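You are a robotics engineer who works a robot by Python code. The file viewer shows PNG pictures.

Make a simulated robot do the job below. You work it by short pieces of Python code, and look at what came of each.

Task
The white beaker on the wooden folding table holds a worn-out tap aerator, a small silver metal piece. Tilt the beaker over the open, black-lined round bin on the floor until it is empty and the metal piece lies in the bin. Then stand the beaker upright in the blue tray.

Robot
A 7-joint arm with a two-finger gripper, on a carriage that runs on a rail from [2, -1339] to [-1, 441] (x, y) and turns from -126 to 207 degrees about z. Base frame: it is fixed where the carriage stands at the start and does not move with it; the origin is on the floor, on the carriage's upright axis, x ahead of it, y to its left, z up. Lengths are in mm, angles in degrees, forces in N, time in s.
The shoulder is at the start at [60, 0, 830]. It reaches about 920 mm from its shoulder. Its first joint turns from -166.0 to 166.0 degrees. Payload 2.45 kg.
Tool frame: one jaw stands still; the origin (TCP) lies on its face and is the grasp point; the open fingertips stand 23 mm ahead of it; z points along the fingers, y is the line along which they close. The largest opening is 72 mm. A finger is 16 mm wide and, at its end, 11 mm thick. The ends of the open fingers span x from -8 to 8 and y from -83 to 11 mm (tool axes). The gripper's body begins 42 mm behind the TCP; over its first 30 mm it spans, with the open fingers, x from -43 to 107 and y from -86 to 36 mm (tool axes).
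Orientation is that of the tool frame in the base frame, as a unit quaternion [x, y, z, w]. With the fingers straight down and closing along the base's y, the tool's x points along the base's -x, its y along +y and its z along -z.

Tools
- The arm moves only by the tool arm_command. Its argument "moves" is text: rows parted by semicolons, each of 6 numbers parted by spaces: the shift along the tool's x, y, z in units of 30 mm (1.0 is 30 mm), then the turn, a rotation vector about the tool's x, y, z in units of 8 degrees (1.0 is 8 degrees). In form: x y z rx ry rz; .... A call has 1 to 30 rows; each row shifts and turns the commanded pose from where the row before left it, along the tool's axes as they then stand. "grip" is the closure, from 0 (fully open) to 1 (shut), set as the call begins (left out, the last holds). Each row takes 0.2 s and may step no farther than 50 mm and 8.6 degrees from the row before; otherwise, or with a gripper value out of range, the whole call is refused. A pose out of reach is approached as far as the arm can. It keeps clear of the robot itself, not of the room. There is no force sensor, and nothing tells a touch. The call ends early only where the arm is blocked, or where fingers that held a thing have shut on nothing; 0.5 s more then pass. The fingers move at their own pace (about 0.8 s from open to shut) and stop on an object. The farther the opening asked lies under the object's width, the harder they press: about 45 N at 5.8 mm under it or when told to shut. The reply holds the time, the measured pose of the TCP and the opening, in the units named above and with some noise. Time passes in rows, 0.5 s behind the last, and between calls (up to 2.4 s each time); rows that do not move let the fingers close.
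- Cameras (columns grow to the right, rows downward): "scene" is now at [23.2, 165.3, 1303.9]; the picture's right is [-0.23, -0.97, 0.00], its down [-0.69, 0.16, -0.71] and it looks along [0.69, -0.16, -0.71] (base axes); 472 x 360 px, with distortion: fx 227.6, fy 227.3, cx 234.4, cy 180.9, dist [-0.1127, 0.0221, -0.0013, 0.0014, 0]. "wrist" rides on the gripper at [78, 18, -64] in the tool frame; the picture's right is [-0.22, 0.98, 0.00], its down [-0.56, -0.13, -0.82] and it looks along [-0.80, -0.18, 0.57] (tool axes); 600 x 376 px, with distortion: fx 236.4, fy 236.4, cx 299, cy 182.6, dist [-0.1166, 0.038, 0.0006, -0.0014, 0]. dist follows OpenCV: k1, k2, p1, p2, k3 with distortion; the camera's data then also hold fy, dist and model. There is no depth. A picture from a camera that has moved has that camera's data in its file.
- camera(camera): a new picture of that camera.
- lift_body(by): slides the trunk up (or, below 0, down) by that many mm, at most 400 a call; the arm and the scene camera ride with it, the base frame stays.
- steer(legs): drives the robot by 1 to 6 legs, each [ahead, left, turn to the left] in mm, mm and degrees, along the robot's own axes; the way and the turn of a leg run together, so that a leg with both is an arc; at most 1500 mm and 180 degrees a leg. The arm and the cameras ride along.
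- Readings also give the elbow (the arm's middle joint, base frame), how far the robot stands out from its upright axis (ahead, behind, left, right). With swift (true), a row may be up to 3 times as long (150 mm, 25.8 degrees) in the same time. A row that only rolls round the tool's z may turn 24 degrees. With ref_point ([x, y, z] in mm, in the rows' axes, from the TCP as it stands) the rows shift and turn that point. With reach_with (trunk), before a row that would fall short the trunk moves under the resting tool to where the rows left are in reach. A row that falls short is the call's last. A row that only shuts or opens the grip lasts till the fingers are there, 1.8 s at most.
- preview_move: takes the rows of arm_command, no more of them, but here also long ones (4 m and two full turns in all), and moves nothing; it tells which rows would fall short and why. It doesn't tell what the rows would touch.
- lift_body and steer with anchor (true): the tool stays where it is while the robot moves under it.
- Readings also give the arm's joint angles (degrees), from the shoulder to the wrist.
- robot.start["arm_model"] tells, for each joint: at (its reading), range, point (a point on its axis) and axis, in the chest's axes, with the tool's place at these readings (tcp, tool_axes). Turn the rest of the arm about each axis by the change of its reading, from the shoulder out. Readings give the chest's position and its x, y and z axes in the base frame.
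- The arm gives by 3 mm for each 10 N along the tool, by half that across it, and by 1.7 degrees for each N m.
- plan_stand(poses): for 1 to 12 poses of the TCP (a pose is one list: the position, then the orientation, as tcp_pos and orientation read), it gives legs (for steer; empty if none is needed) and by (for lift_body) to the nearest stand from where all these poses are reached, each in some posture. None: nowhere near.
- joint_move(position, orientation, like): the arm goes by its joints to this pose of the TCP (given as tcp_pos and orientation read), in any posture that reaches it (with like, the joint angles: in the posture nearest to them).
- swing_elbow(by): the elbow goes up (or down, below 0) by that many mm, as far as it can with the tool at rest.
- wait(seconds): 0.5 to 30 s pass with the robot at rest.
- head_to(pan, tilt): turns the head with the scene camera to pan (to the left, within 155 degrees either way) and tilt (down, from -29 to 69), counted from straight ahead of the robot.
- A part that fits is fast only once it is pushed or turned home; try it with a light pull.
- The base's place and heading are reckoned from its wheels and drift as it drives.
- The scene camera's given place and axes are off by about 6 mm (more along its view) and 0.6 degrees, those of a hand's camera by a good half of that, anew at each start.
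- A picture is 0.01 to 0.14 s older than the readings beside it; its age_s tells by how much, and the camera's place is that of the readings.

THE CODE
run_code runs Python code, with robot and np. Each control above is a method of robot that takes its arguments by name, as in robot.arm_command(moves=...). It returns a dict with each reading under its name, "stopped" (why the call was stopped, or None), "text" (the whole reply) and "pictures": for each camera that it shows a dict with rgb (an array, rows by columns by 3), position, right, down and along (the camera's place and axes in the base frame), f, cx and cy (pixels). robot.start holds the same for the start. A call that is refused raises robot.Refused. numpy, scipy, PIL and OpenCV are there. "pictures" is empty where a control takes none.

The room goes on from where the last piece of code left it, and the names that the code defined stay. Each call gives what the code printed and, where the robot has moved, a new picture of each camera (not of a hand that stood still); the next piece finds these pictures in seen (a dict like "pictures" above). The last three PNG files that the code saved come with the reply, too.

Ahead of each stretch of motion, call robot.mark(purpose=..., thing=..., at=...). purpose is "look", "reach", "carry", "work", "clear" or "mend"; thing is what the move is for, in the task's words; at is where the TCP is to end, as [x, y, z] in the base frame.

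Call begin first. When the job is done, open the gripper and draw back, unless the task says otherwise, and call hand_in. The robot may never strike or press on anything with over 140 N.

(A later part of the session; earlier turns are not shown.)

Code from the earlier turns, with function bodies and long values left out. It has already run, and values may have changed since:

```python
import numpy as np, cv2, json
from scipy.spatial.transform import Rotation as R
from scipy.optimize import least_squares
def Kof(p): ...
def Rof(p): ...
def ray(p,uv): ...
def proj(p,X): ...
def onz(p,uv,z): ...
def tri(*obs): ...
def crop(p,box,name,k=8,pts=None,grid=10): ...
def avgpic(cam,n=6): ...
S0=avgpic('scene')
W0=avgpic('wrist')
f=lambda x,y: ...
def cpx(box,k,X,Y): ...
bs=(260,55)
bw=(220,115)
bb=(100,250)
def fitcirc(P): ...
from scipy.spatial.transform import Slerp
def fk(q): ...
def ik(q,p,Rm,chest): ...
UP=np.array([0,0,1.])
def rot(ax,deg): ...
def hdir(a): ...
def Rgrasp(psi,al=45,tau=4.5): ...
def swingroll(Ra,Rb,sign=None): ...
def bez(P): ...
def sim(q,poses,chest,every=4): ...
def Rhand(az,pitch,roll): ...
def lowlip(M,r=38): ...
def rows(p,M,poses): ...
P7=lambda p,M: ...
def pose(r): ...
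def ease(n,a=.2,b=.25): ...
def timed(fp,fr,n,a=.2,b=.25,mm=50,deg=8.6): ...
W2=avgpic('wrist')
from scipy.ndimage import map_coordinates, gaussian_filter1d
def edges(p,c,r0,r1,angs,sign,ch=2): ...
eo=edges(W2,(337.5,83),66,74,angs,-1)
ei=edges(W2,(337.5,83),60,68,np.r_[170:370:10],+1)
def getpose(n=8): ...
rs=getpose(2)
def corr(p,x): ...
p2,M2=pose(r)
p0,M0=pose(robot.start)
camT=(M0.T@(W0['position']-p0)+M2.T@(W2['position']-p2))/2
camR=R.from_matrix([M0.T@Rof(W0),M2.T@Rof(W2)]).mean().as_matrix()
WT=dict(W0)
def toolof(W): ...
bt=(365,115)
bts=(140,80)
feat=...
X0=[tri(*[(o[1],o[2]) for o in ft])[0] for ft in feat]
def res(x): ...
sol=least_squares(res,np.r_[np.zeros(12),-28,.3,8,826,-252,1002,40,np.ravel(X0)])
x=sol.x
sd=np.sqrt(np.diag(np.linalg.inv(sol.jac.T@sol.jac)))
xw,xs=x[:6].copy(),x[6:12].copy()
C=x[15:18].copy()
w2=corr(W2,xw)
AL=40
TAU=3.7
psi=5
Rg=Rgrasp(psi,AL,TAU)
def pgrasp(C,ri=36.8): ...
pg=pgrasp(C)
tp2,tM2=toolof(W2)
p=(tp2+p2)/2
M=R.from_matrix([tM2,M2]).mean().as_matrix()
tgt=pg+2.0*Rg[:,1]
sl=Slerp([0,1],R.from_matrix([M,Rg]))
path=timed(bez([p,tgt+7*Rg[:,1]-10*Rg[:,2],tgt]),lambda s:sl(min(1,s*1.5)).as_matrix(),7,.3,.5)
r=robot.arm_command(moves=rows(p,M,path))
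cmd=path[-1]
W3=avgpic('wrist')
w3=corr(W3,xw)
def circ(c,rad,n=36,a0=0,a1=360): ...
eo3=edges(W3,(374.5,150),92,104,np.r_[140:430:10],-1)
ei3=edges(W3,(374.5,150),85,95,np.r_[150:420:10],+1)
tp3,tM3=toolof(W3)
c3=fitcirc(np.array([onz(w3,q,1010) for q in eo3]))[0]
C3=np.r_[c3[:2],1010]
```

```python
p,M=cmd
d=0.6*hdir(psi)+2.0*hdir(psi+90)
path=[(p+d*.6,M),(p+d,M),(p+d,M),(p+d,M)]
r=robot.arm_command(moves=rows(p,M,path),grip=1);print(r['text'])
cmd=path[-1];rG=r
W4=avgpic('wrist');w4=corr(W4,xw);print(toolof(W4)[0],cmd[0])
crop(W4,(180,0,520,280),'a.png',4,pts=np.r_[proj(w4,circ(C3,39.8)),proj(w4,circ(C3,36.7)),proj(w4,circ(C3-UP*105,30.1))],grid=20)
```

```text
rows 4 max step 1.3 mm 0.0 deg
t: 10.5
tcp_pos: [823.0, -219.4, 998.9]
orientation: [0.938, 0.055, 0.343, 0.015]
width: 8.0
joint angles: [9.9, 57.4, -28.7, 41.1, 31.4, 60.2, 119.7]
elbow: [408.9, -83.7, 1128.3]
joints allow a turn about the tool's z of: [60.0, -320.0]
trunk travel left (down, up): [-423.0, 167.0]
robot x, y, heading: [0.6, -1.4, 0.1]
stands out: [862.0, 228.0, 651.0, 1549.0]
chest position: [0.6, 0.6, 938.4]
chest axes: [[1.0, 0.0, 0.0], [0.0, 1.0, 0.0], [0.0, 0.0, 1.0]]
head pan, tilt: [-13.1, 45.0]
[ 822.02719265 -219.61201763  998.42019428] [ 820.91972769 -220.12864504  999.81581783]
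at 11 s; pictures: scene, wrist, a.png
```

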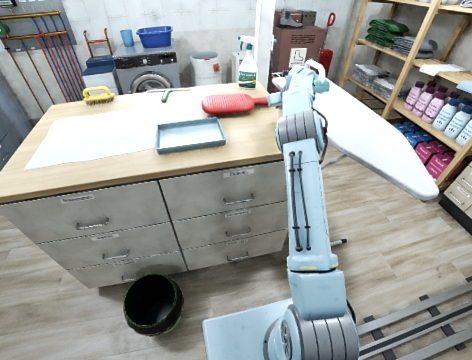

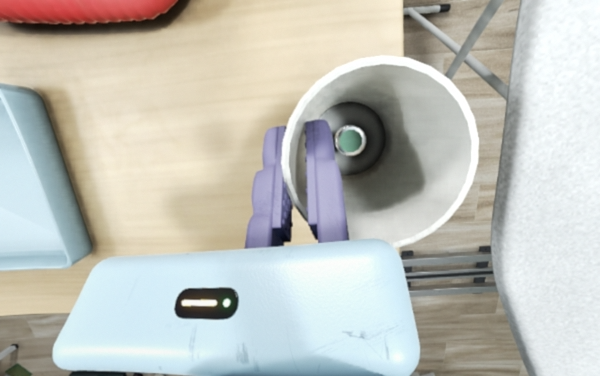

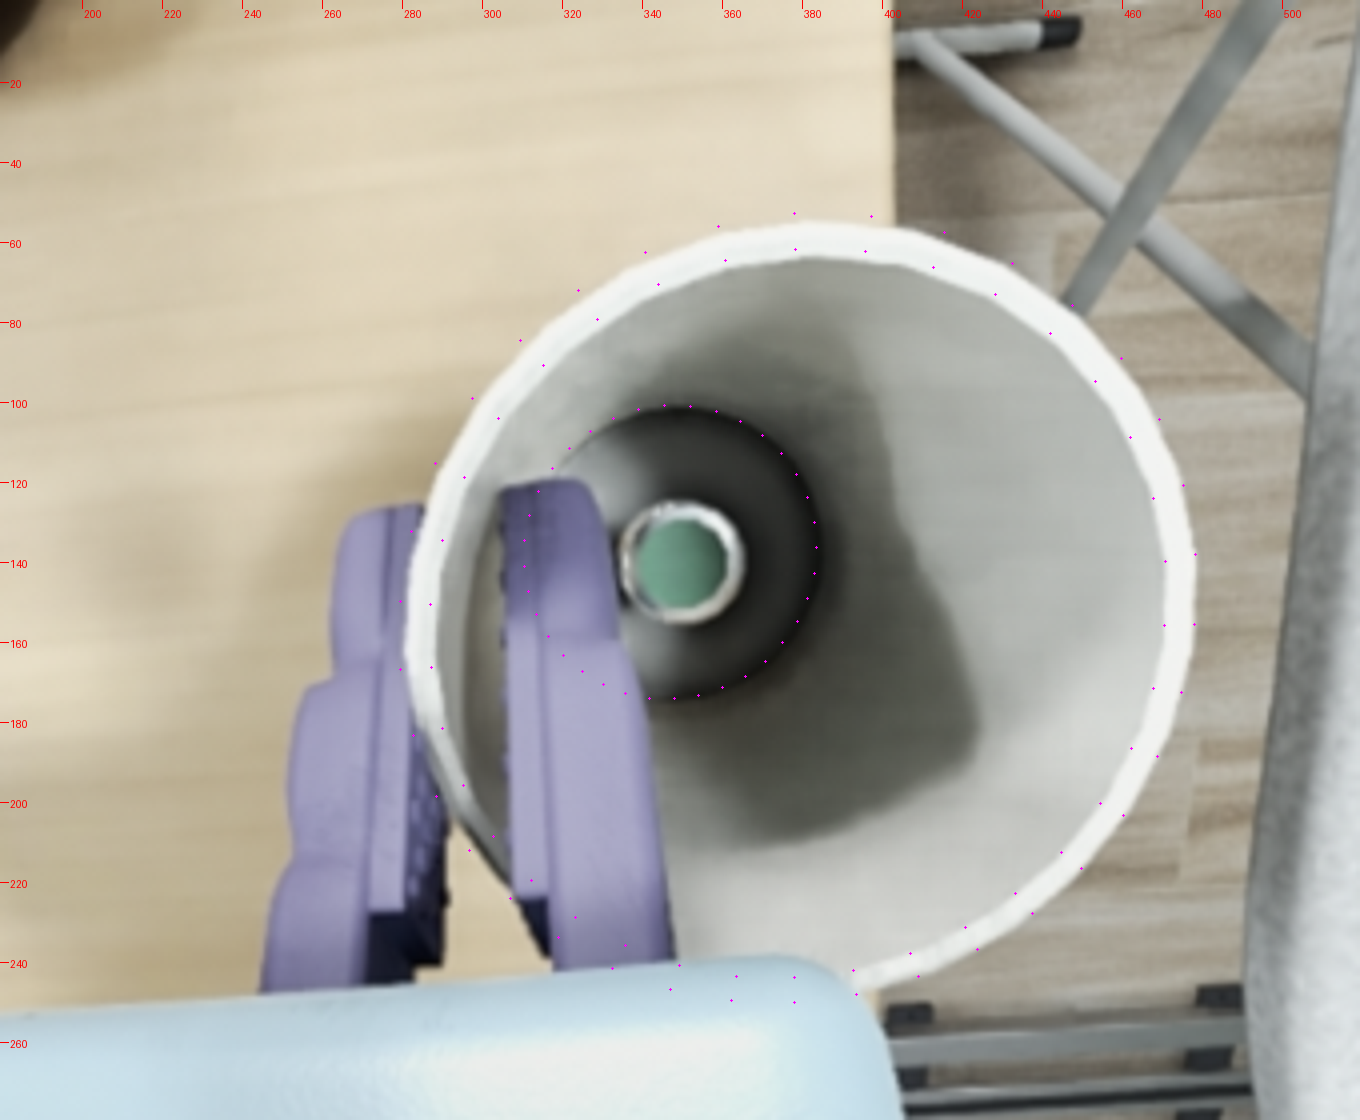

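```python
pG,MG=toolof(W4);pG=(pG+pose(rG)[0])/2
Ct=Rg.T@(C3-pG);at_=Rg.T@UP;print(Ct,at_)
S4=avgpic('scene');s4=corr(S4,xs);s0=corr(S0,xs)
def greenpts(p,box):
    a=p['rgb'].astype(float);g=a[:,:,1]-(a[:,:,0]+a[:,:,2])/2;return g
def rimedge(p,c,r0,r1):
    g=greenpts(p,None);out=[]
    for a in np.radians(np.r_[0:360:10]):
        rr=np.arange(r0,r1,.1);u=c[0]+rr*np.cos(a);v=c[1]+rr*np.sin(a)
        d=gaussian_filter1d(map_coordinates(g,[v,u],order=1),5);i=d.argmax()
        if d[i]>6: out.append((u[i],v[i]))
    return np.array(out)
b0=rimedge(S0,(142.5,291.5),21,34);b4=rimedge(S4,(150,300),19,31)
for z in (250,275,300,325,350):
    print(z,fitcirc(np.array([onz(s0,q,z) for q in b0])),fitcirc(np.array([onz(s4,q,z) for q in b4])))
print([onz(s0,cpx(bb,10,*q),0).round() for q in [(570,797),(650,780),(720,720),(770,620)]])
crop(S4,(100,255,220,350),'a.png',9,pts=b4)
B=np.r_[fitcirc(np.array([onz(s4,q,300) for q in b4]))[0][:2],300]
def pourplan(B,psib,pitch=8,roll=148,h0=200,h1=110,azp=None):
    Rb=Rgrasp(psib,AL,TAU);Rp=Rhand(psib if azp is None else azp,pitch,roll);fr=swingroll(Rb,Rp,+1)
    Mx=fr(.88);lipt=Mx.T@lowlip(Mx,37);a=Mx@at_
    L=B-a*[1,1,0]*25
    return (lambda s:L+UP*(h0+(h1-h0)*s)-fr(s)@lipt),fr,lipt
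p,M=pG,Rg
for psib,h1 in ((85,110),(85,130),(75,110)):
    fpp,frp,lipt=pourplan(B,psib,h1=h1);pb=fpp(0)
    fp=bez([p,p+[-10,0,150],[450,-100,1130],[400,380,1100],pb+[0,0,200],pb])
    pa=timed(fp,lambda s:Rgrasp(psi+(psib-psi)*np.clip((s-.05)*1.7,0,1),AL,TAU),18,0,0)+timed(fpp,frp,12,0,0)
    print(psib,h1,pa[-1][0].round(),robot.preview_move(moves=rows(p,M,pa))['text'])
```

```text
[ 6.5385573  30.03120399 -6.81246956] [ 0.64144779  0.06453231 -0.76444771]
250 (array([462.9, 487. , 127. ]), np.float64(1.2)) (array([460.9, 485.7, 126.6]), np.float64(1.3))
275 (array([452.4, 479.3, 124. ]), np.float64(1.2)) (array([451.4, 478.8, 123.9]), np.float64(1.3))
300 (array([441.9, 471.6, 121. ]), np.float64(1.2)) (array([441.9, 471.8, 121.2]), np.float64(1.2))
325 (array([431.4, 463.8, 118. ]), np.float64(1.1)) (array([432.4, 464.8, 118.4]), np.float64(1.2))
350 (array([420.9, 456.1, 114.9]), np.float64(1.1)) (array([423. , 457.8, 115.7]), np.float64(1.2))
[array([345., 490.,   0.]), array([345., 449.,   0.]), array([368., 411.,   0.]), array([413., 381.,   0.])]
rows 30 max step 70.9 mm 13.6 deg
85 110 [472. 474. 458.] every row is in reach
rows 30 max step 70.9 mm 13.6 deg
85 130 [472. 474. 478.] every row is in reach
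rows 30 max step 70.4 mm 13.6 deg
75 110 [472. 468. 458.] every row is in reach
at 11 s; pictures: scene, wrist, a.png
```

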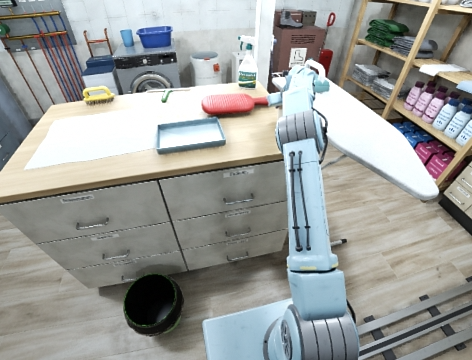

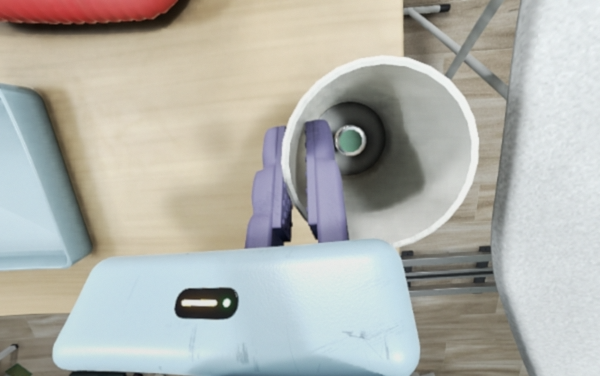

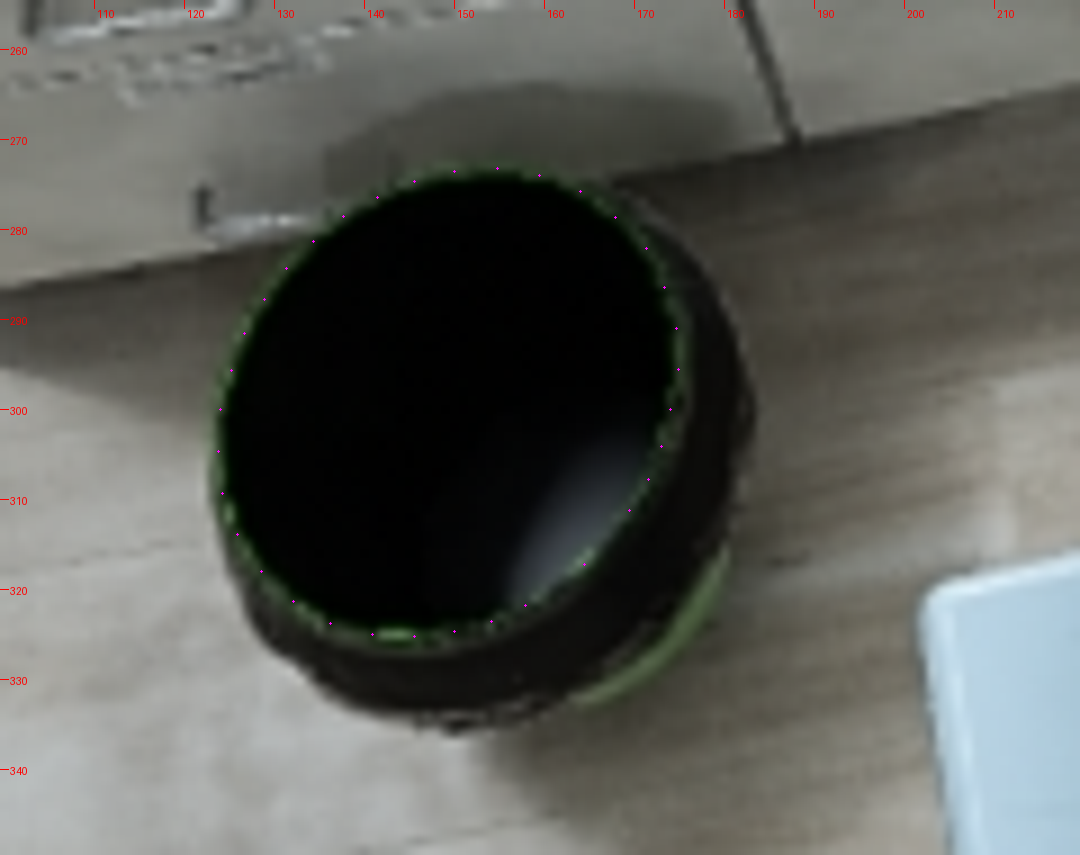

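```python
psib=85
fpp,frp,lipt=pourplan(B,psib);pb=fpp(0)
robot.mark(purpose='carry',thing='white beaker to the bin',at=[float(v) for v in pb])
p,M=pG,Rg
path=timed(bez([p,p+[0,0,38],p+[-35,15,52]]),lambda s:Rgrasp(psi+4*s*s,AL,TAU),5,.5,.3)
r=robot.arm_command(moves=rows(p,M,path));print(r['text']);cmd=path[-1]
W5=avgpic('wrist',4)
eo4=edges(W4,(379.5,152),92,104,np.r_[200:430:10],-1)
crop(W5,(180,0,520,280),'a.png',4,pts=np.r_[eo4,proj(w4,circ(C3-UP*105,30.1))],grid=20)
```

```text
rows 5 max step 19.1 mm 1.6 deg
t: 12.0
tcp_pos: [789.5, -203.2, 1051.4]
orientation: [0.935, 0.086, 0.345, 0.004]
width: 11.4
joint angles: [8.4, 48.3, -27.2, 50.5, 30.3, 61.8, 113.3]
elbow: [382.8, -63.2, 1183.3]
joints allow a turn about the tool's z of: [70.0, -320.0]
trunk travel left (down, up): [-423.0, 167.0]
robot x, y, heading: [0.6, -1.4, 0.1]
stands out: [827.0, 228.0, 651.0, 1549.0]
chest position: [0.7, 0.6, 938.4]
chest axes: [[1.0, 0.0, -0.0001], [0.0, 1.0, 0.0], [0.0001, 0.0, 1.0]]
head pan, tilt: [-13.1, 45.0]
at 12 s; pictures: scene, wrist, a.png
```

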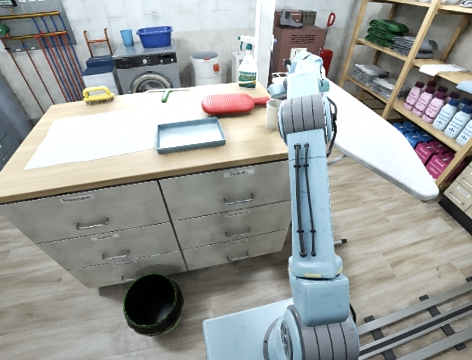

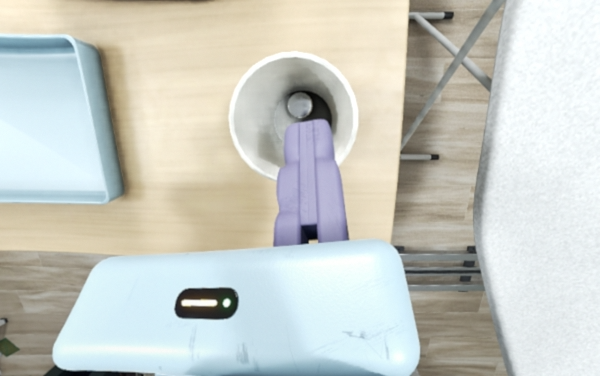

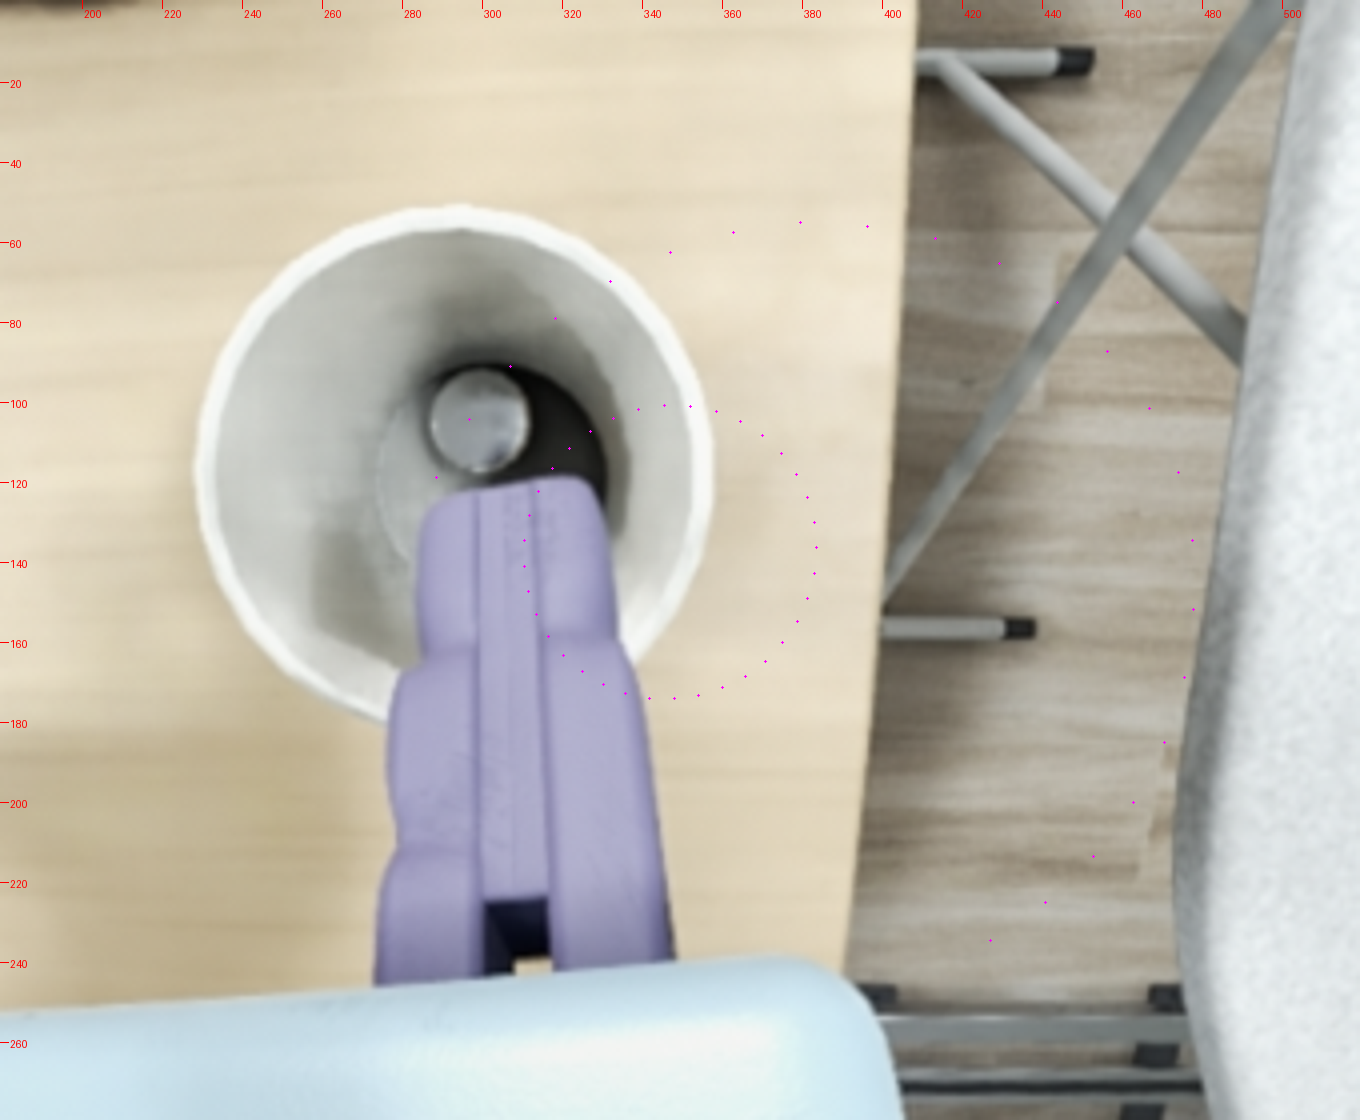

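```python
print(r['stopped'],{k:v['age_s'] for k,v in r['pictures'].items()})
rL=r
crop(r['pictures']['wrist'],(180,0,520,280),'a.png',4,pts=np.r_[eo4,proj(w4,circ(C3-UP*105,30.1))],grid=20)
crop(r['pictures']['scene'],(240,60,330,150),'b.png',10)
crop(rG['pictures']['wrist'],(180,0,520,280),'c.png',4,pts=np.r_[eo4,proj(w4,circ(C3-UP*105,30.1))],grid=20)
```

```text
None {}
Traceback (most recent call last):
  File "code16", line 4, in <module>
    crop(r['pictures']['wrist'],(180,0,520,280),'a.png',4,pts=np.r_[eo4,proj(w4,circ(C3-UP*105,30.1))],grid=20)
         ~~~~~~~~~~~~~^^^^^^^^^
KeyError: 'wrist'
at 12 s; pictures: none, as the robot has not moved
```

```python
r=robot.wait(seconds=0.5);print(r['text'])
W5=avgpic('wrist');w5=corr(W5,xw)
eo5=edges(W5,(293,117),60,70,np.r_[120:400:10],-1);ei5=edges(W5,(293,117),55,63,np.r_[170:380:10],+1)
for z in (1005,1008,1010,1012):
    print(z,fitcirc(np.array([onz(w5,q,z) for q in eo5])),fitcirc(np.array([onz(w5,q,z) for q in ei5])))
print(toolof(W5)[0],cmd[0])
S5=avgpic('scene');crop(S5,(240,60,330,150),'b.png',10)
crop(W5,(200,30,400,260),'a.png',5,pts=np.r_[eo5,ei5],grid=20)
```

```text
t: 12.8
tcp_pos: [789.3, -203.2, 1051.5]
orientation: [0.935, 0.086, 0.345, 0.005]
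width: 0.0
joint angles: [8.4, 48.3, -27.3, 50.6, 30.3, 61.7, 113.4]
elbow: [382.8, -63.2, 1183.3]
trunk travel left (down, up): [-423.0, 167.0]
robot x, y, heading: [0.6, -1.4, 0.1]
stands out: [827.0, 228.0, 651.0, 1549.0]
chest position: [0.6, 0.6, 938.4]
chest axes: [[1.0, 0.0, 0.0], [0.0, 1.0, 0.0], [0.0, 0.0, 1.0]]
head pan, tilt: [-13.1, 45.0]
1005 (array([ 806.3, -191.4,   41.1]), np.float64(0.8)) (array([ 806.1, -191.4,   37.9]), np.float64(0.2))
1008 (array([ 806.3, -191.7,   40.3]), np.float64(0.8)) (array([ 806.1, -191.7,   37.1]), np.float64(0.2))
1010 (array([ 806.3, -192. ,   39.7]), np.float64(0.8)) (array([ 806.1, -192. ,   36.6]), np.float64(0.2))
1012 (array([ 806.3, -192.2,   39.2]), np.float64(0.7)) (array([ 806.1, -192.2,   36.1]), np.float64(0.2))
[ 785.21629695 -203.2909557  1051.73076757] [ 787.51359633 -204.50600882 1050.66009714]
at 13 s; pictures: scene, wrist, b.png, a.png
```

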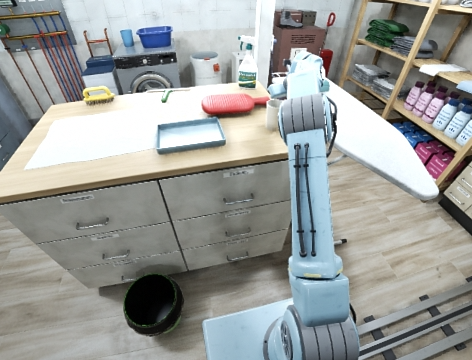

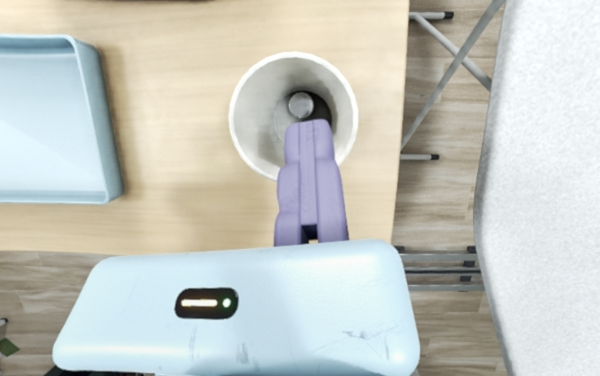

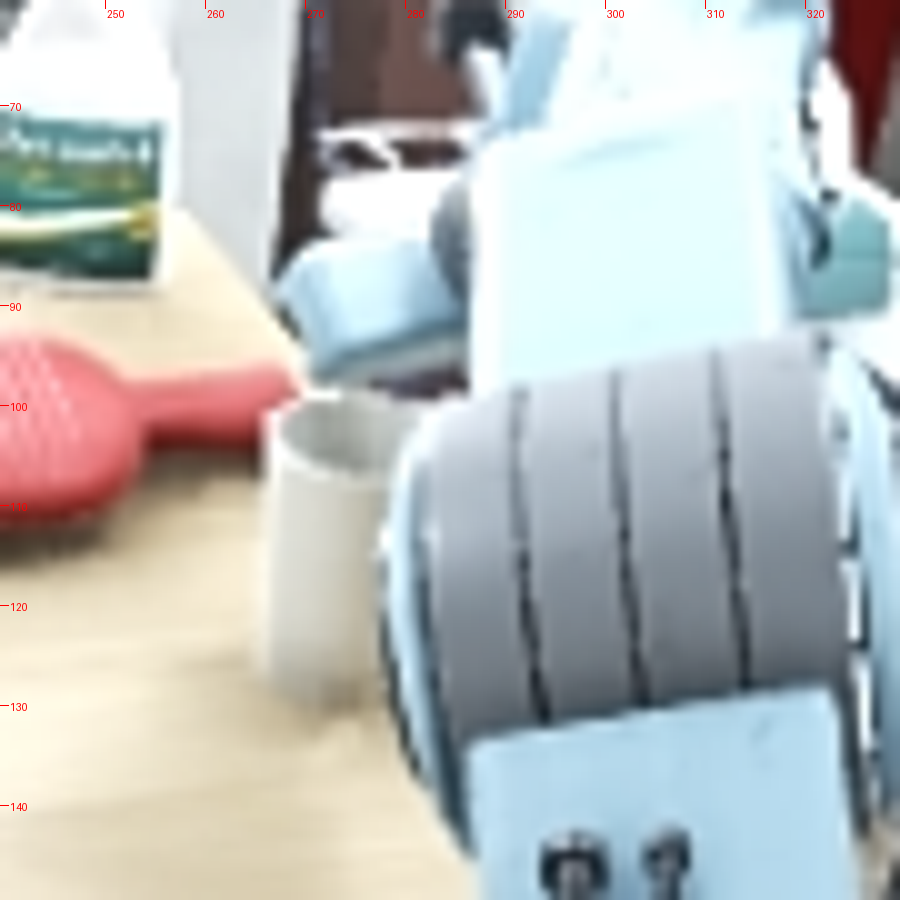

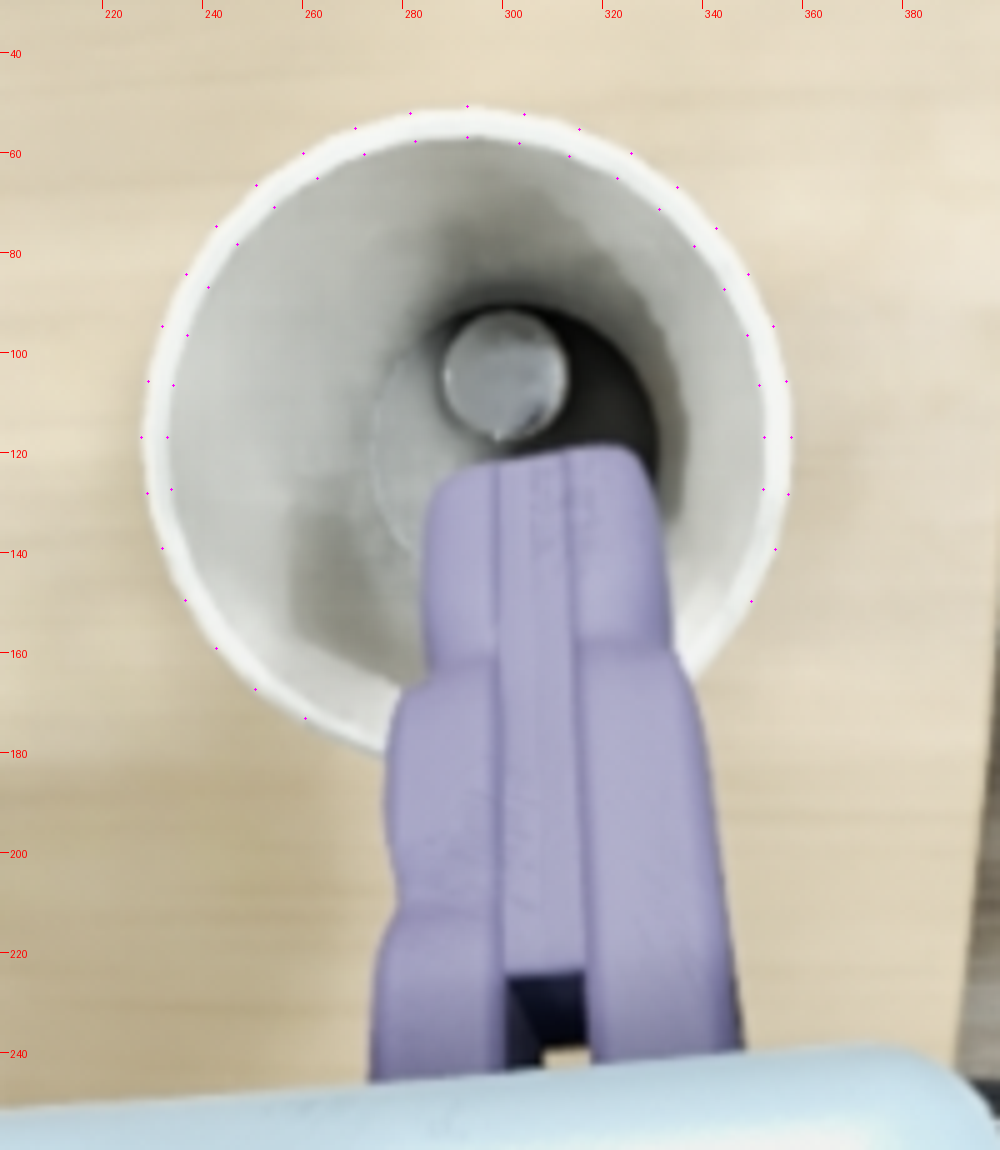

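```python
from scipy.optimize import brentq
AL=30;H=19;psi=9
def geom(al,h):
    s_,c_=np.sin(np.radians(al)),np.cos(np.radians(al));k=np.tan(np.radians(TAU))
    r1=36.7;r2=36.7-k*(h+23*c_-8*s_)
    g1=lambda s:r1-np.sqrt(r1**2-(s-h*s_/c_-8/c_)**2);g2=lambda s:r2-np.sqrt(r2**2-(s+23*s_+8*c_)**2)
    s=brentq(lambda s:g1(s)-g2(s),-8,8);return s,36.7-k*h-g1(s),g1(s)
sg,rg,sag=geom(AL,H);print(sg,rg,sag)
def pgrasp(C): return C+hdir(psi+90)*rg+sg*hdir(psi)-UP*H
def atpose(W,p,M):
    q=dict(W);q['position']=p+M@camT;q['right'],q['down'],q['along']=(M@camR).T;return corr(q,xw)
def rimfit(w,ei):
    z=brentq(lambda z:least_squares(lambda x:np.linalg.norm(np.array([onz(w,q,z) for q in ei])[:,:2]-x[:2],axis=1)-x[2],[*w['position'][:2],30]).x[2]-36.7,w['position'][2]-300,w['position'][2]-50)
    return np.r_[fitcirc(np.array([onz(w,q,z) for q in ei]))[0][:2],z]
p,M=cmd
C5=rimfit(atpose(W5,p,M),ei5);print(C5)
Rg=Rgrasp(psi,AL,TAU);pg=pgrasp(C5);tgt=pg+2.0*Rg[:,1]
sl=Slerp([0,1],R.from_matrix([M,Rg]))
top=tgt+8*Rg[:,1]-68*Rg[:,2]
path=timed(bez([p,top+[0,0,6],tgt+6*Rg[:,1]-45*Rg[:,2],tgt]),lambda s:sl(min(1,s*1.8)).as_matrix(),10,.4,.4)
for a,b in path:
    tip=a+b@[-8,0,23];tip2=a+b@[8,0,23];print(a.round(1),'tip z %.0f r %.1f r2 %.1f'%(tip[2],np.linalg.norm((tip-C5)[:2]),np.linalg.norm((tip2-C5)[:2])),'outer r %.1f'%np.linalg.norm((a+b@[0,-40,23]-C5)[:2]))
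mv=rows(p,M,path);print(robot.preview_move(moves=mv)['text'])
Ct=Rg.T@(C5-pg);at_=Rg.T@UP
for psib,h1,pit,rol in ((85,110,17,148),(85,130,17,148),(85,130,14,160),(75,130,17,148)):
    fpp,frp,lipt=pourplan(B,psib,pit,rol,h1=h1);pb=fpp(0)
    fp=bez([pg,pg+[-10,0,150],[450,-100,1130],[400,380,1100],pb+[0,0,200],pb])
    pa=[(pg,Rg)]+timed(fp,lambda s:Rgrasp(psi+(psib-psi)*np.clip((s-.05)*1.7,0,1),AL,TAU),17,0,0)+timed(fpp,frp,12,0,0)
    print(psib,h1,pa[-1][0].round(),'tilt',np.degrees(np.arccos((frp(1)@at_)[2])).round(),robot.preview_move(moves=rows(p,M,pa))['text'])
```

```text
0.5561253837020307 29.766855939095855 5.70446917661971
[ 808.1        -193.2        1008.54951212]
[ 786.4 -202.4 1050.9] tip z 1028 r 16.1 r2 6.8 outer r 34.1
[ 783.5 -196.5 1051.1] tip z 1028 r 16.9 r2 4.3 outer r 40.7
[ 780.7 -188.9 1049.4] tip z 1026 r 20.5 r2 10.0 outer r 49.0
[ 779.9 -181.9 1044.4] tip z 1021 r 24.5 r2 16.1 outer r 55.9
[ 781.7 -176.7 1036.5] tip z 1013 r 26.4 r2 20.0 outer r 60.2
[ 786.5 -172.5 1024.5] tip z 1001 r 26.1 r2 22.8 outer r 62.8
[ 792.9 -169.5 1011.1] tip z 987 r 25.2 r2 25.8 outer r 64.4
[ 798.8 -167.4  999.8] tip z 976 r 25.4 r2 29.1 outer r 65.8
[ 802.9 -166.1  992.3] tip z 968 r 26.3 r2 31.8 outer r 67.0
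[ 804.3 -165.7  989.7] tip z 966 r 26.7 r2 32.8 outer r 67.5
rows 10 max step 15.2 mm 2.6 deg
every row is in reach
rows 30 max step 75.3 mm 14.2 deg
85 110 [473. 477. 462.] tilt 134.0 would fall short: row 30 (row 30: joint 2 at its end (1 is at the shoulder); short by 12.0 mm and 8.0 degrees; the last pose is in reach with the trunk moved by -100.0 mm; with reach_with the robot looks for a place from which the rows are in reach)
rows 30 max step 75.3 mm 14.2 deg
85 130 [473. 477. 482.] tilt 134.0 every row is in reach
rows 30 max step 75.3 mm 15.0 deg
85 130 [479. 478. 476.] tilt 133.0 every row is in reach
rows 30 max step 75.3 mm 14.2 deg
75 130 [474. 471. 482.] tilt 134.0 every row is in reach
at 13 s; pictures: scene, wrist
```

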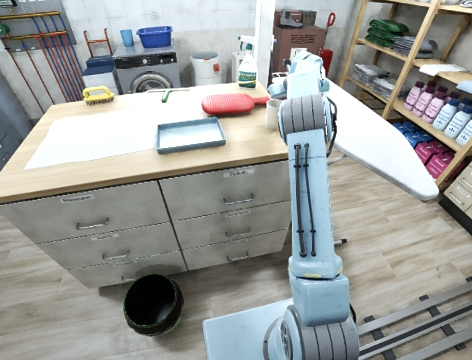

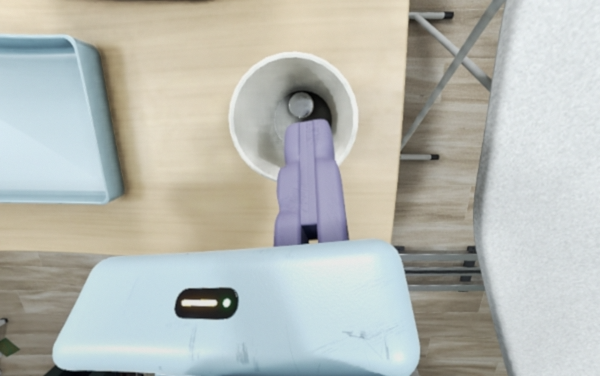

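```python
robot.mark(purpose='mend',thing='white beaker',at=[float(v) for v in pg])
r=robot.arm_command(moves=mv,grip=0.45);print(r['text']);cmd=path[-1]
W6=avgpic('wrist');w6=atpose(W6,*cmd)
def rimedges(W,w,C,rad,sign,angs,win=7):
    g=W['rgb'][:,:,2].astype(float);out=[];c=proj(w,C)[0]
    for a in angs:
        q=proj(w,C+rad*hdir(a))[0];n=(q-c)/np.linalg.norm(q-c);rr=np.arange(-win,win,.1);u=q[0]+rr*n[0];v=q[1]+rr*n[1]
        if v.max()>234: continue
        d=gaussian_filter1d(map_coordinates(g,[v,u],order=1),6,order=1)*sign;i=d.argmax();out.append((u[i],v[i]))
    return np.array(out)
ei6=rimedges(W6,w6,C5,36.7,+1,np.r_[-110:110:10])
C6=rimfit(w6,ei6);d=pgrasp(C6)-cmd[0];print(C6,d,d@hdir(psi),d@hdir(psi+90))
crop(W6,(180,0,520,280),'a.png',4,pts=np.r_[proj(w6,circ(C6,39.8)),ei6],grid=20)
```

```text
t: 15.2
tcp_pos: [804.5, -165.0, 988.5]
orientation: [0.961, 0.083, 0.263, 0.013]
width: 40.1
joint angles: [3.9, 55.6, -31.3, 44.6, 22.9, 68.3, 120.6]
elbow: [411.5, -44.7, 1140.5]
joints allow a turn about the tool's z of: [60.0, -320.0]
trunk travel left (down, up): [-423.0, 167.0]
robot x, y, heading: [0.6, -1.4, 0.1]
stands out: [863.0, 228.0, 651.0, 1549.0]
chest position: [0.6, 0.6, 938.4]
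chest axes: [[1.0, 0.0, 0.0], [0.0, 1.0, 0.0], [0.0, 0.0, 1.0]]
head pan, tilt: [-13.1, 45.0]
[ 808.4        -192.         1009.26740801] [-0.01221679  3.17125924  0.58883127] 0.48402786022675476 3.1341269057464434
at 15 s; pictures: scene, wrist, a.png
```

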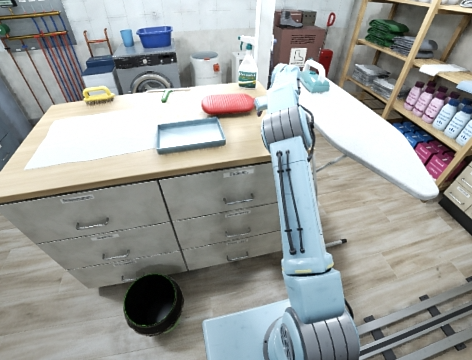

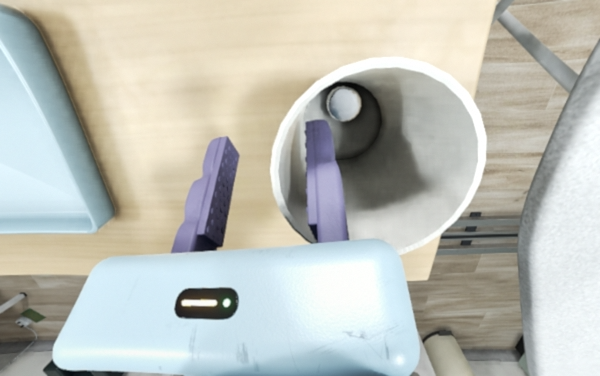

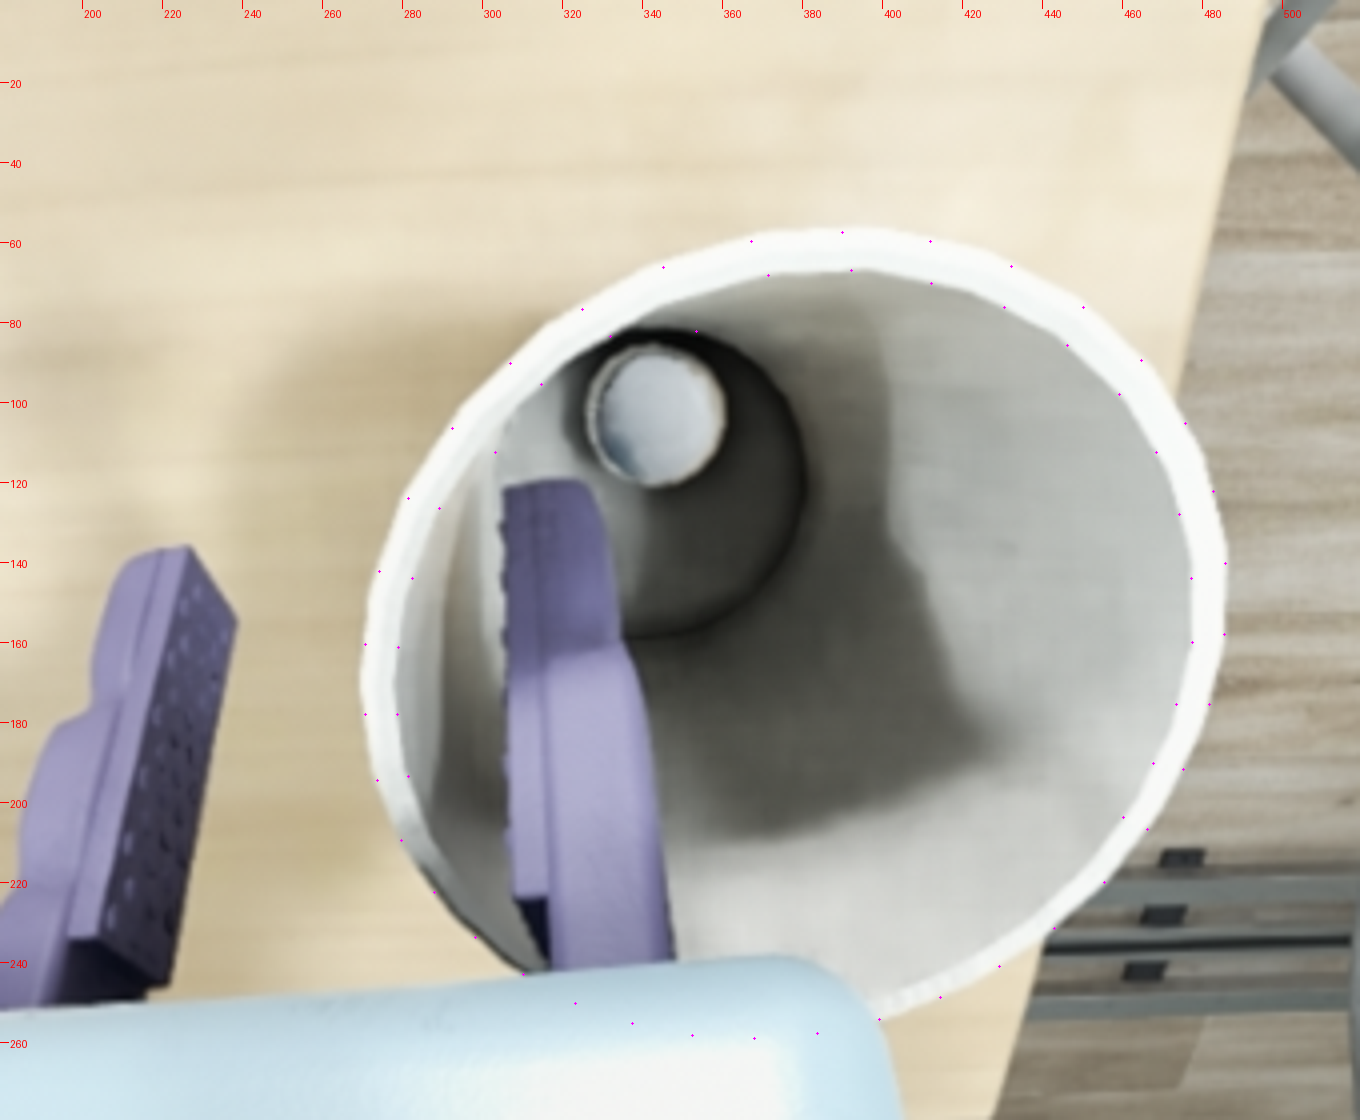

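```python
def robust_rim(W,w,C):
    e=rimedges(W,w,C,36.7,+1,np.r_[-110:110:8])
    for it in range(3):
        C=rimfit(w,e);rr=np.array([np.linalg.norm(onz(w,q,C[2])-C) for q in e]);e=e[np.abs(rr-np.median(rr))<(1.0 if it==0 else .5)]
    return C,e
C6,ei6=robust_rim(W6,w6,C6)
p,M=cmd;d=pgrasp(C6)-p;d[2]=0;print(C6,d)
path=[(p+d*.6,M),(p+d,M),(p+d,M),(p+d,M),(p+d,M)]
r=robot.arm_command(moves=rows(p,M,path),grip=1);print(r['t'],r['tcp_pos'],r['width'],r['stopped']);cmd=path[-1];rG=r
pG=cmd[0].copy();Ct=Rg.T@(C6-pG);at_=Rg.T@UP
W7=avgpic('wrist',3);w7=atpose(W7,*cmd)
p,M=cmd
path=[(p+UP*4,M),(p+UP*10,M)]
r=robot.arm_command(moves=rows(p,M,path),grip=1);print(r['text']);cmd=path[-1]
W8=avgpic('wrist',4)
ref=np.r_[proj(w7,circ(C6,39.8)),proj(w7,circ(C6-UP*105,30.1))]
crop(W7,(180,0,520,280),'a.png',3,pts=ref,grid=20);crop(W8,(180,0,520,280),'b.png',3,pts=ref,grid=20)
```

```text
[ 808.7        -191.9        1009.31274902] [0.28778321 3.27125924 0.        ]
rows 5 max step 2.0 mm 0.0 deg
16.2 [805.0, -161.2, 988.8] 8.3 None
rows 2 max step 6.0 mm 0.0 deg
t: 17.0
tcp_pos: [806.3, -162.9, 999.9]
orientation: [0.962, 0.083, 0.259, 0.011]
width: 8.3
joint angles: [4.1, 55.9, -31.9, 41.9, 21.4, 71.4, 121.2]
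elbow: [410.6, -44.7, 1138.7]
joints allow a turn about the tool's z of: [60.0, -320.0]
trunk travel left (down, up): [-423.0, 167.0]
robot x, y, heading: [0.6, -1.4, 0.1]
stands out: [865.0, 228.0, 651.0, 1549.0]
chest position: [0.6, 0.6, 938.4]
chest axes: [[1.0, 0.0, 0.0], [0.0, 1.0, 0.0], [0.0, 0.0, 1.0]]
head pan, tilt: [-13.1, 45.0]
at 17 s; pictures: scene, wrist, a.png, b.png
```

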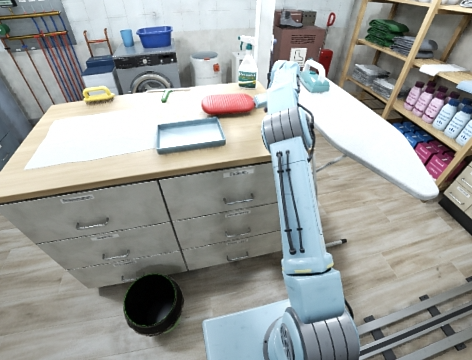

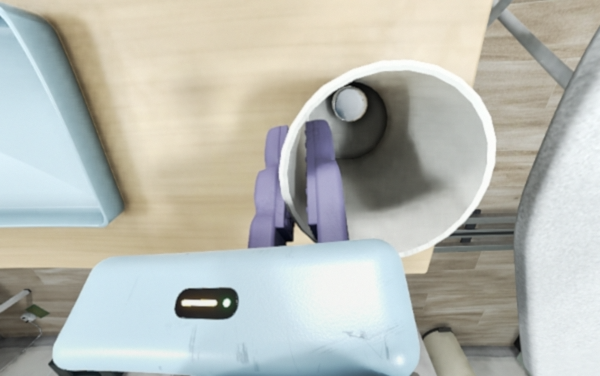

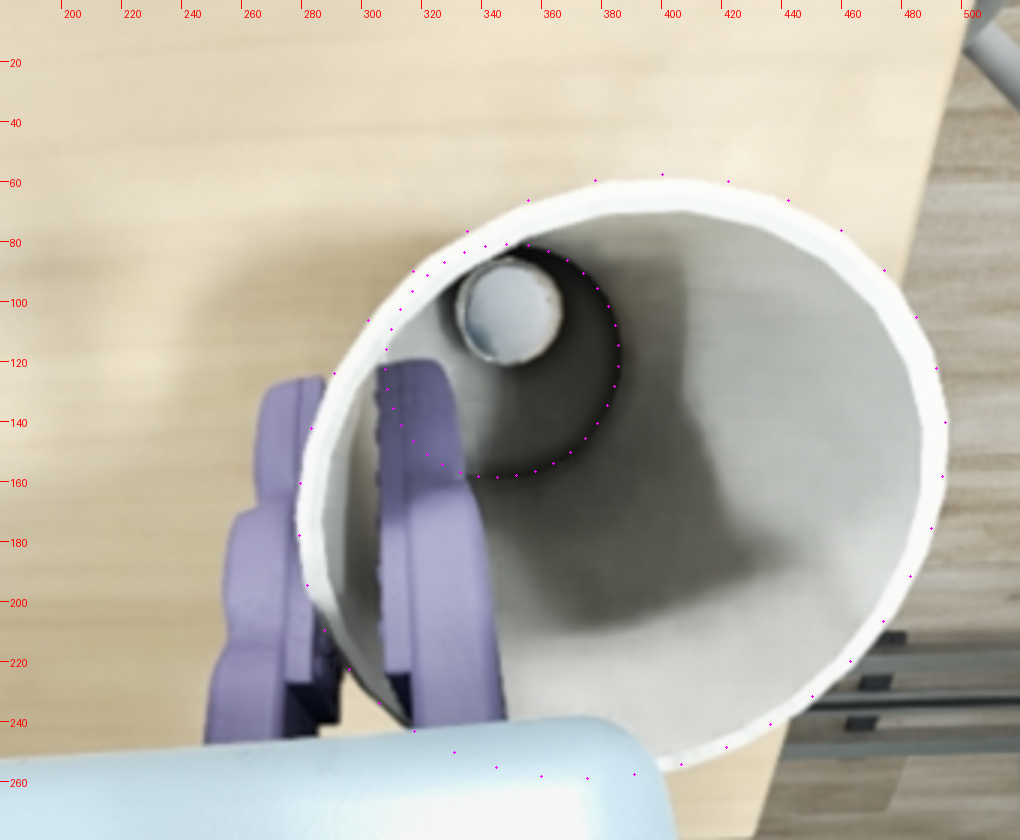

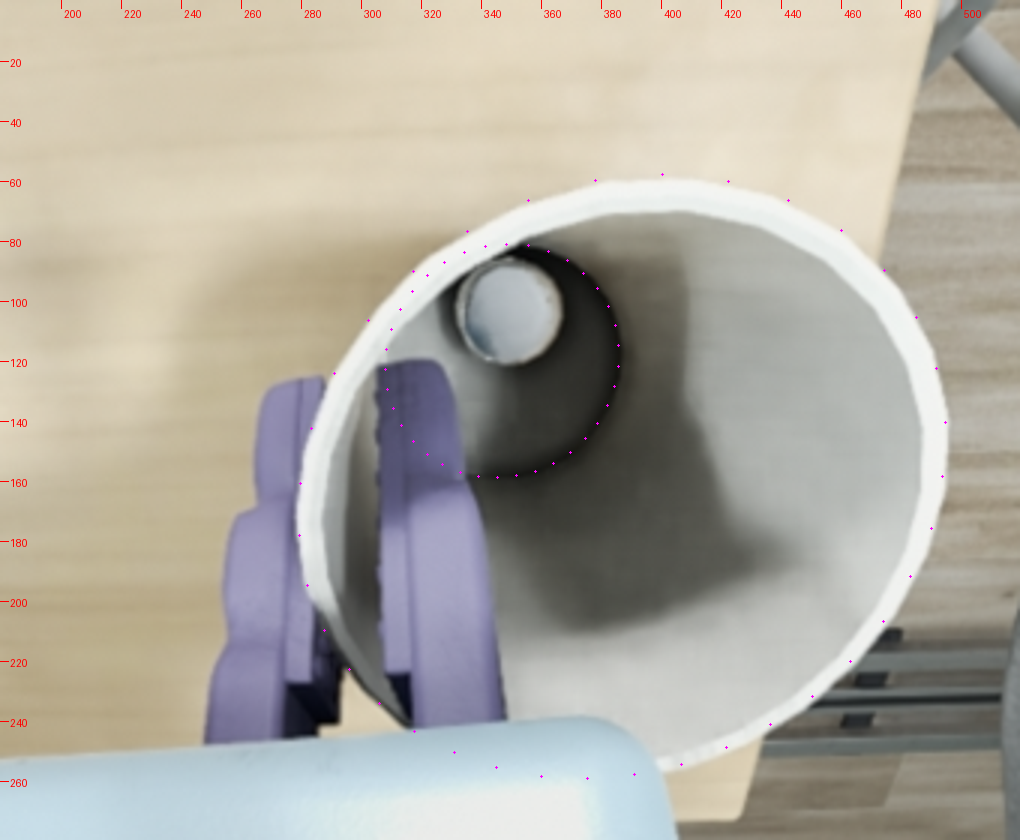

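```python
psib=85
fpp,frp,lipt=pourplan(B,psib,15,152,h0=205,h1=125);pb=fpp(0);print(pb)
robot.mark(purpose='carry',thing='white beaker to the bin',at=[float(v) for v in pb])
p,M=cmd
p1=np.array([705,-95,1045.])
path=timed(bez([p,p+[-25,15,35],p1]),lambda s:Rgrasp(psi+14*s,AL,TAU),7,.5,.35)
r=robot.arm_command(moves=rows(p,M,path),grip=1);print(r['text']);cmd=path[-1]
W9=avgpic('wrist',3);crop(W9,(180,0,520,280),'a.png',3,pts=ref,grid=20)
p,M=cmd
fp=bez([p,[500,50,1080],[400,380,1030],pb+[0,0,200],pb])
path=timed(fp,lambda s:Rgrasp(23+(psib-23)*np.sin(np.pi/2*min(1,s*1.5)),AL,TAU),30,.2,.25)
for a,b in path[::2]:
    c=a+b@Ct;print(a.round(),'beaker centre',c.round(),'bottom z %.0f'%(c[2]-110))
q=sim(r['joint angles'],path+timed(fpp,frp,24),np.array(r['chest position']),5)
mv=rows(p,M,path);print(robot.preview_move(moves=mv)['text'])
print(robot.preview_move(moves=rows(p,M,path[1::2]+timed(fpp,frp,15,0,0)))['text'])
```

```text
[375.24213521 476.03110928 485.36582771]
rows 7 max step 27.5 mm 3.0 deg
t: 18.8
tcp_pos: [705.1, -93.7, 1045.6]
orientation: [0.945, 0.202, 0.258, -0.022]
width: 8.3
joint angles: [-3.7, 34.4, -27.0, 74.6, 22.3, 62.2, 105.0]
elbow: [315.1, -0.1, 1252.4]
joints allow a turn about the tool's z of: [110.0, -330.0]
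trunk travel left (down, up): [-423.0, 167.0]
robot x, y, heading: [0.6, -1.4, 0.1]
stands out: [763.0, 228.0, 651.0, 1549.0]
chest position: [0.6, 0.5, 938.4]
chest axes: [[1.0, 0.0, -0.0001], [0.0, 1.0, 0.0001], [0.0001, -0.0001, 1.0]]
head pan, tilt: [-13.1, 45.0]
[ 701.  -92. 1046.] beaker centre [ 713. -120. 1065.] bottom z 955
[ 672.  -69. 1050.] beaker centre [ 686.  -96. 1069.] bottom z 959
[ 627.  -25. 1053.] beaker centre [ 644.  -48. 1073.] bottom z 963
[ 579.   34. 1050.] beaker centre [ 601.   14. 1069.] bottom z 959
[ 536.   97. 1037.] beaker centre [ 561.   81. 1057.] bottom z 947
[ 499.  163. 1014.] beaker centre [ 526.  150. 1033.] bottom z 923
[467. 227. 979.] beaker centre [495. 219. 998.] bottom z 888
[440. 289. 932.] beaker centre [469. 283. 951.] bottom z 841
[419. 343. 875.] beaker centre [448. 339. 894.] bottom z 784
[402. 389. 809.] beaker centre [432. 386. 828.] bottom z 718
[390. 425. 736.] beaker centre [420. 422. 756.] bottom z 646
[382. 452. 659.] beaker centre [412. 449. 678.] bottom z 568
[377. 468. 583.] beaker centre [407. 465. 603.] bottom z 493
[376. 475. 523.] beaker centre [405. 472. 542.] bottom z 432
[375. 476. 490.] beaker centre [405. 473. 509.] bottom z 399
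0 [ 701.  -92. 1046.] [ -4.  34. -27.  76.  23.  62. 104.] err 0.000 elb [ 315.   -1. 1257.] wr [ 614. -119. 1203.]
5 [ 602.    4. 1053.] [ -9.  19. -20.  97.  22.  57.  91.] err 0.000 elb [ 225.   14. 1311.] wr [ 529.  -51. 1210.]
10 [ 499.  163. 1014.] [-20.  11. -10. 115.  27.  47.  84.] err 0.000 elb [ 172.   35. 1329.] wr [ 453.   84. 1171.]
15 [429. 317. 904.] [-30.  22.   5. 121.  48.  25.  76.] err 0.000 elb [ 224.   97. 1299.] wr [ 406.  228. 1061.]
20 [390. 425. 736.] [-14.  58.  46. 115.  69. -22.  68.] err 0.000 elb [ 402.  114. 1131.] wr [372. 336. 893.]
25 [376. 473. 550.] [-19.  87.  46.  99.  52. -33.  76.] err 0.000 elb [435. 161. 934.] wr [358. 383. 707.]
30 [375. 477. 485.] [-20.  96.  46.  91.  46. -32.  75.] err 0.000 elb [428. 163. 869.] wr [357. 386. 641.]
35 [372. 508. 489.] [ -9. 115.  65.  89.  33. -36.  93.] err 0.000 elb [413.  90. 755.] wr [351. 379. 615.]
38 [381. 520. 500.] [ -6. 118.  67.  87.  11. -27. 126.] err 0.004 elb [406.  75. 735.] wr [360. 368. 599.]
39 [385. 521. 504.] [ -6. 118.  66.  87.   0. -24. 142.] err 0.011 elb [406.  72. 734.] wr [366. 364. 594.]
40 [391. 521. 508.] [ -5. 118.  66.  86. -13. -22. 162.] err 0.019 elb [407.  68. 734.] wr [373. 358. 589.]
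41 [398. 519. 511.] [ -3. 118.  68.  85. -23. -19. 172.] err 0.128 elb [410.  57. 735.] wr [396. 353. 598.]
42 [405. 517. 513.] [ -0. 118.  73.  84. -26. -14. 172.] err 0.318 elb [413.  40. 738.] wr [430. 346. 624.]
43 [412. 513. 514.] [  2. 118.  78.  84. -27.  -9. 172.] err 0.485 elb [416.  25. 741.] wr [458. 336. 650.]
44 [420. 509. 514.] [  4. 118.  82.  84. -27.  -5. 172.] err 0.628 elb [418.  13. 743.] wr [482. 326. 674.]
45 [429. 504. 513.] [  6. 118.  86.  84. -24.   0. 171.] err 0.748 elb [420.   4. 746.] wr [503. 316. 694.]
46 [437. 499. 510.] [  5. 118.  84.  81.  30.   9. 121.] err 0.722 elb [419.   5. 745.] wr [514. 309. 676.]
47 [445. 494. 506.] [ -8. 118.  53.  68.  70.  50. 100.] err 0.005 elb [401.  77. 728.] wr [428. 313. 504.]
50 [467. 482. 487.] [-18. 118.  38.  51.  69.  80. 124.] err 0.010 elb [380. 132. 721.] wr [453. 305. 454.]
51 [472. 480. 481.] [-23. 118.  31.  45.  73.  89. 129.] err 0.030 elb [368. 154. 719.] wr [461. 306. 445.]
52 [474. 479. 477.] [-27. 118.  23.  40.  79.  95. 133.] err 0.057 elb [357. 171. 717.] wr [468. 308. 442.]
53 [475. 478. 476.] [-30. 118.  18.  39.  83.  99. 134.] err 0.062 elb [351. 180. 716.] wr [470. 309. 441.]
max step 54.7
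rows 30 max step 41.0 mm 5.1 deg
every row is in reach
rows 30 max step 82.0 mm 11.6 deg
every row is in reach
at 19 s; pictures: scene, wrist, a.png
```

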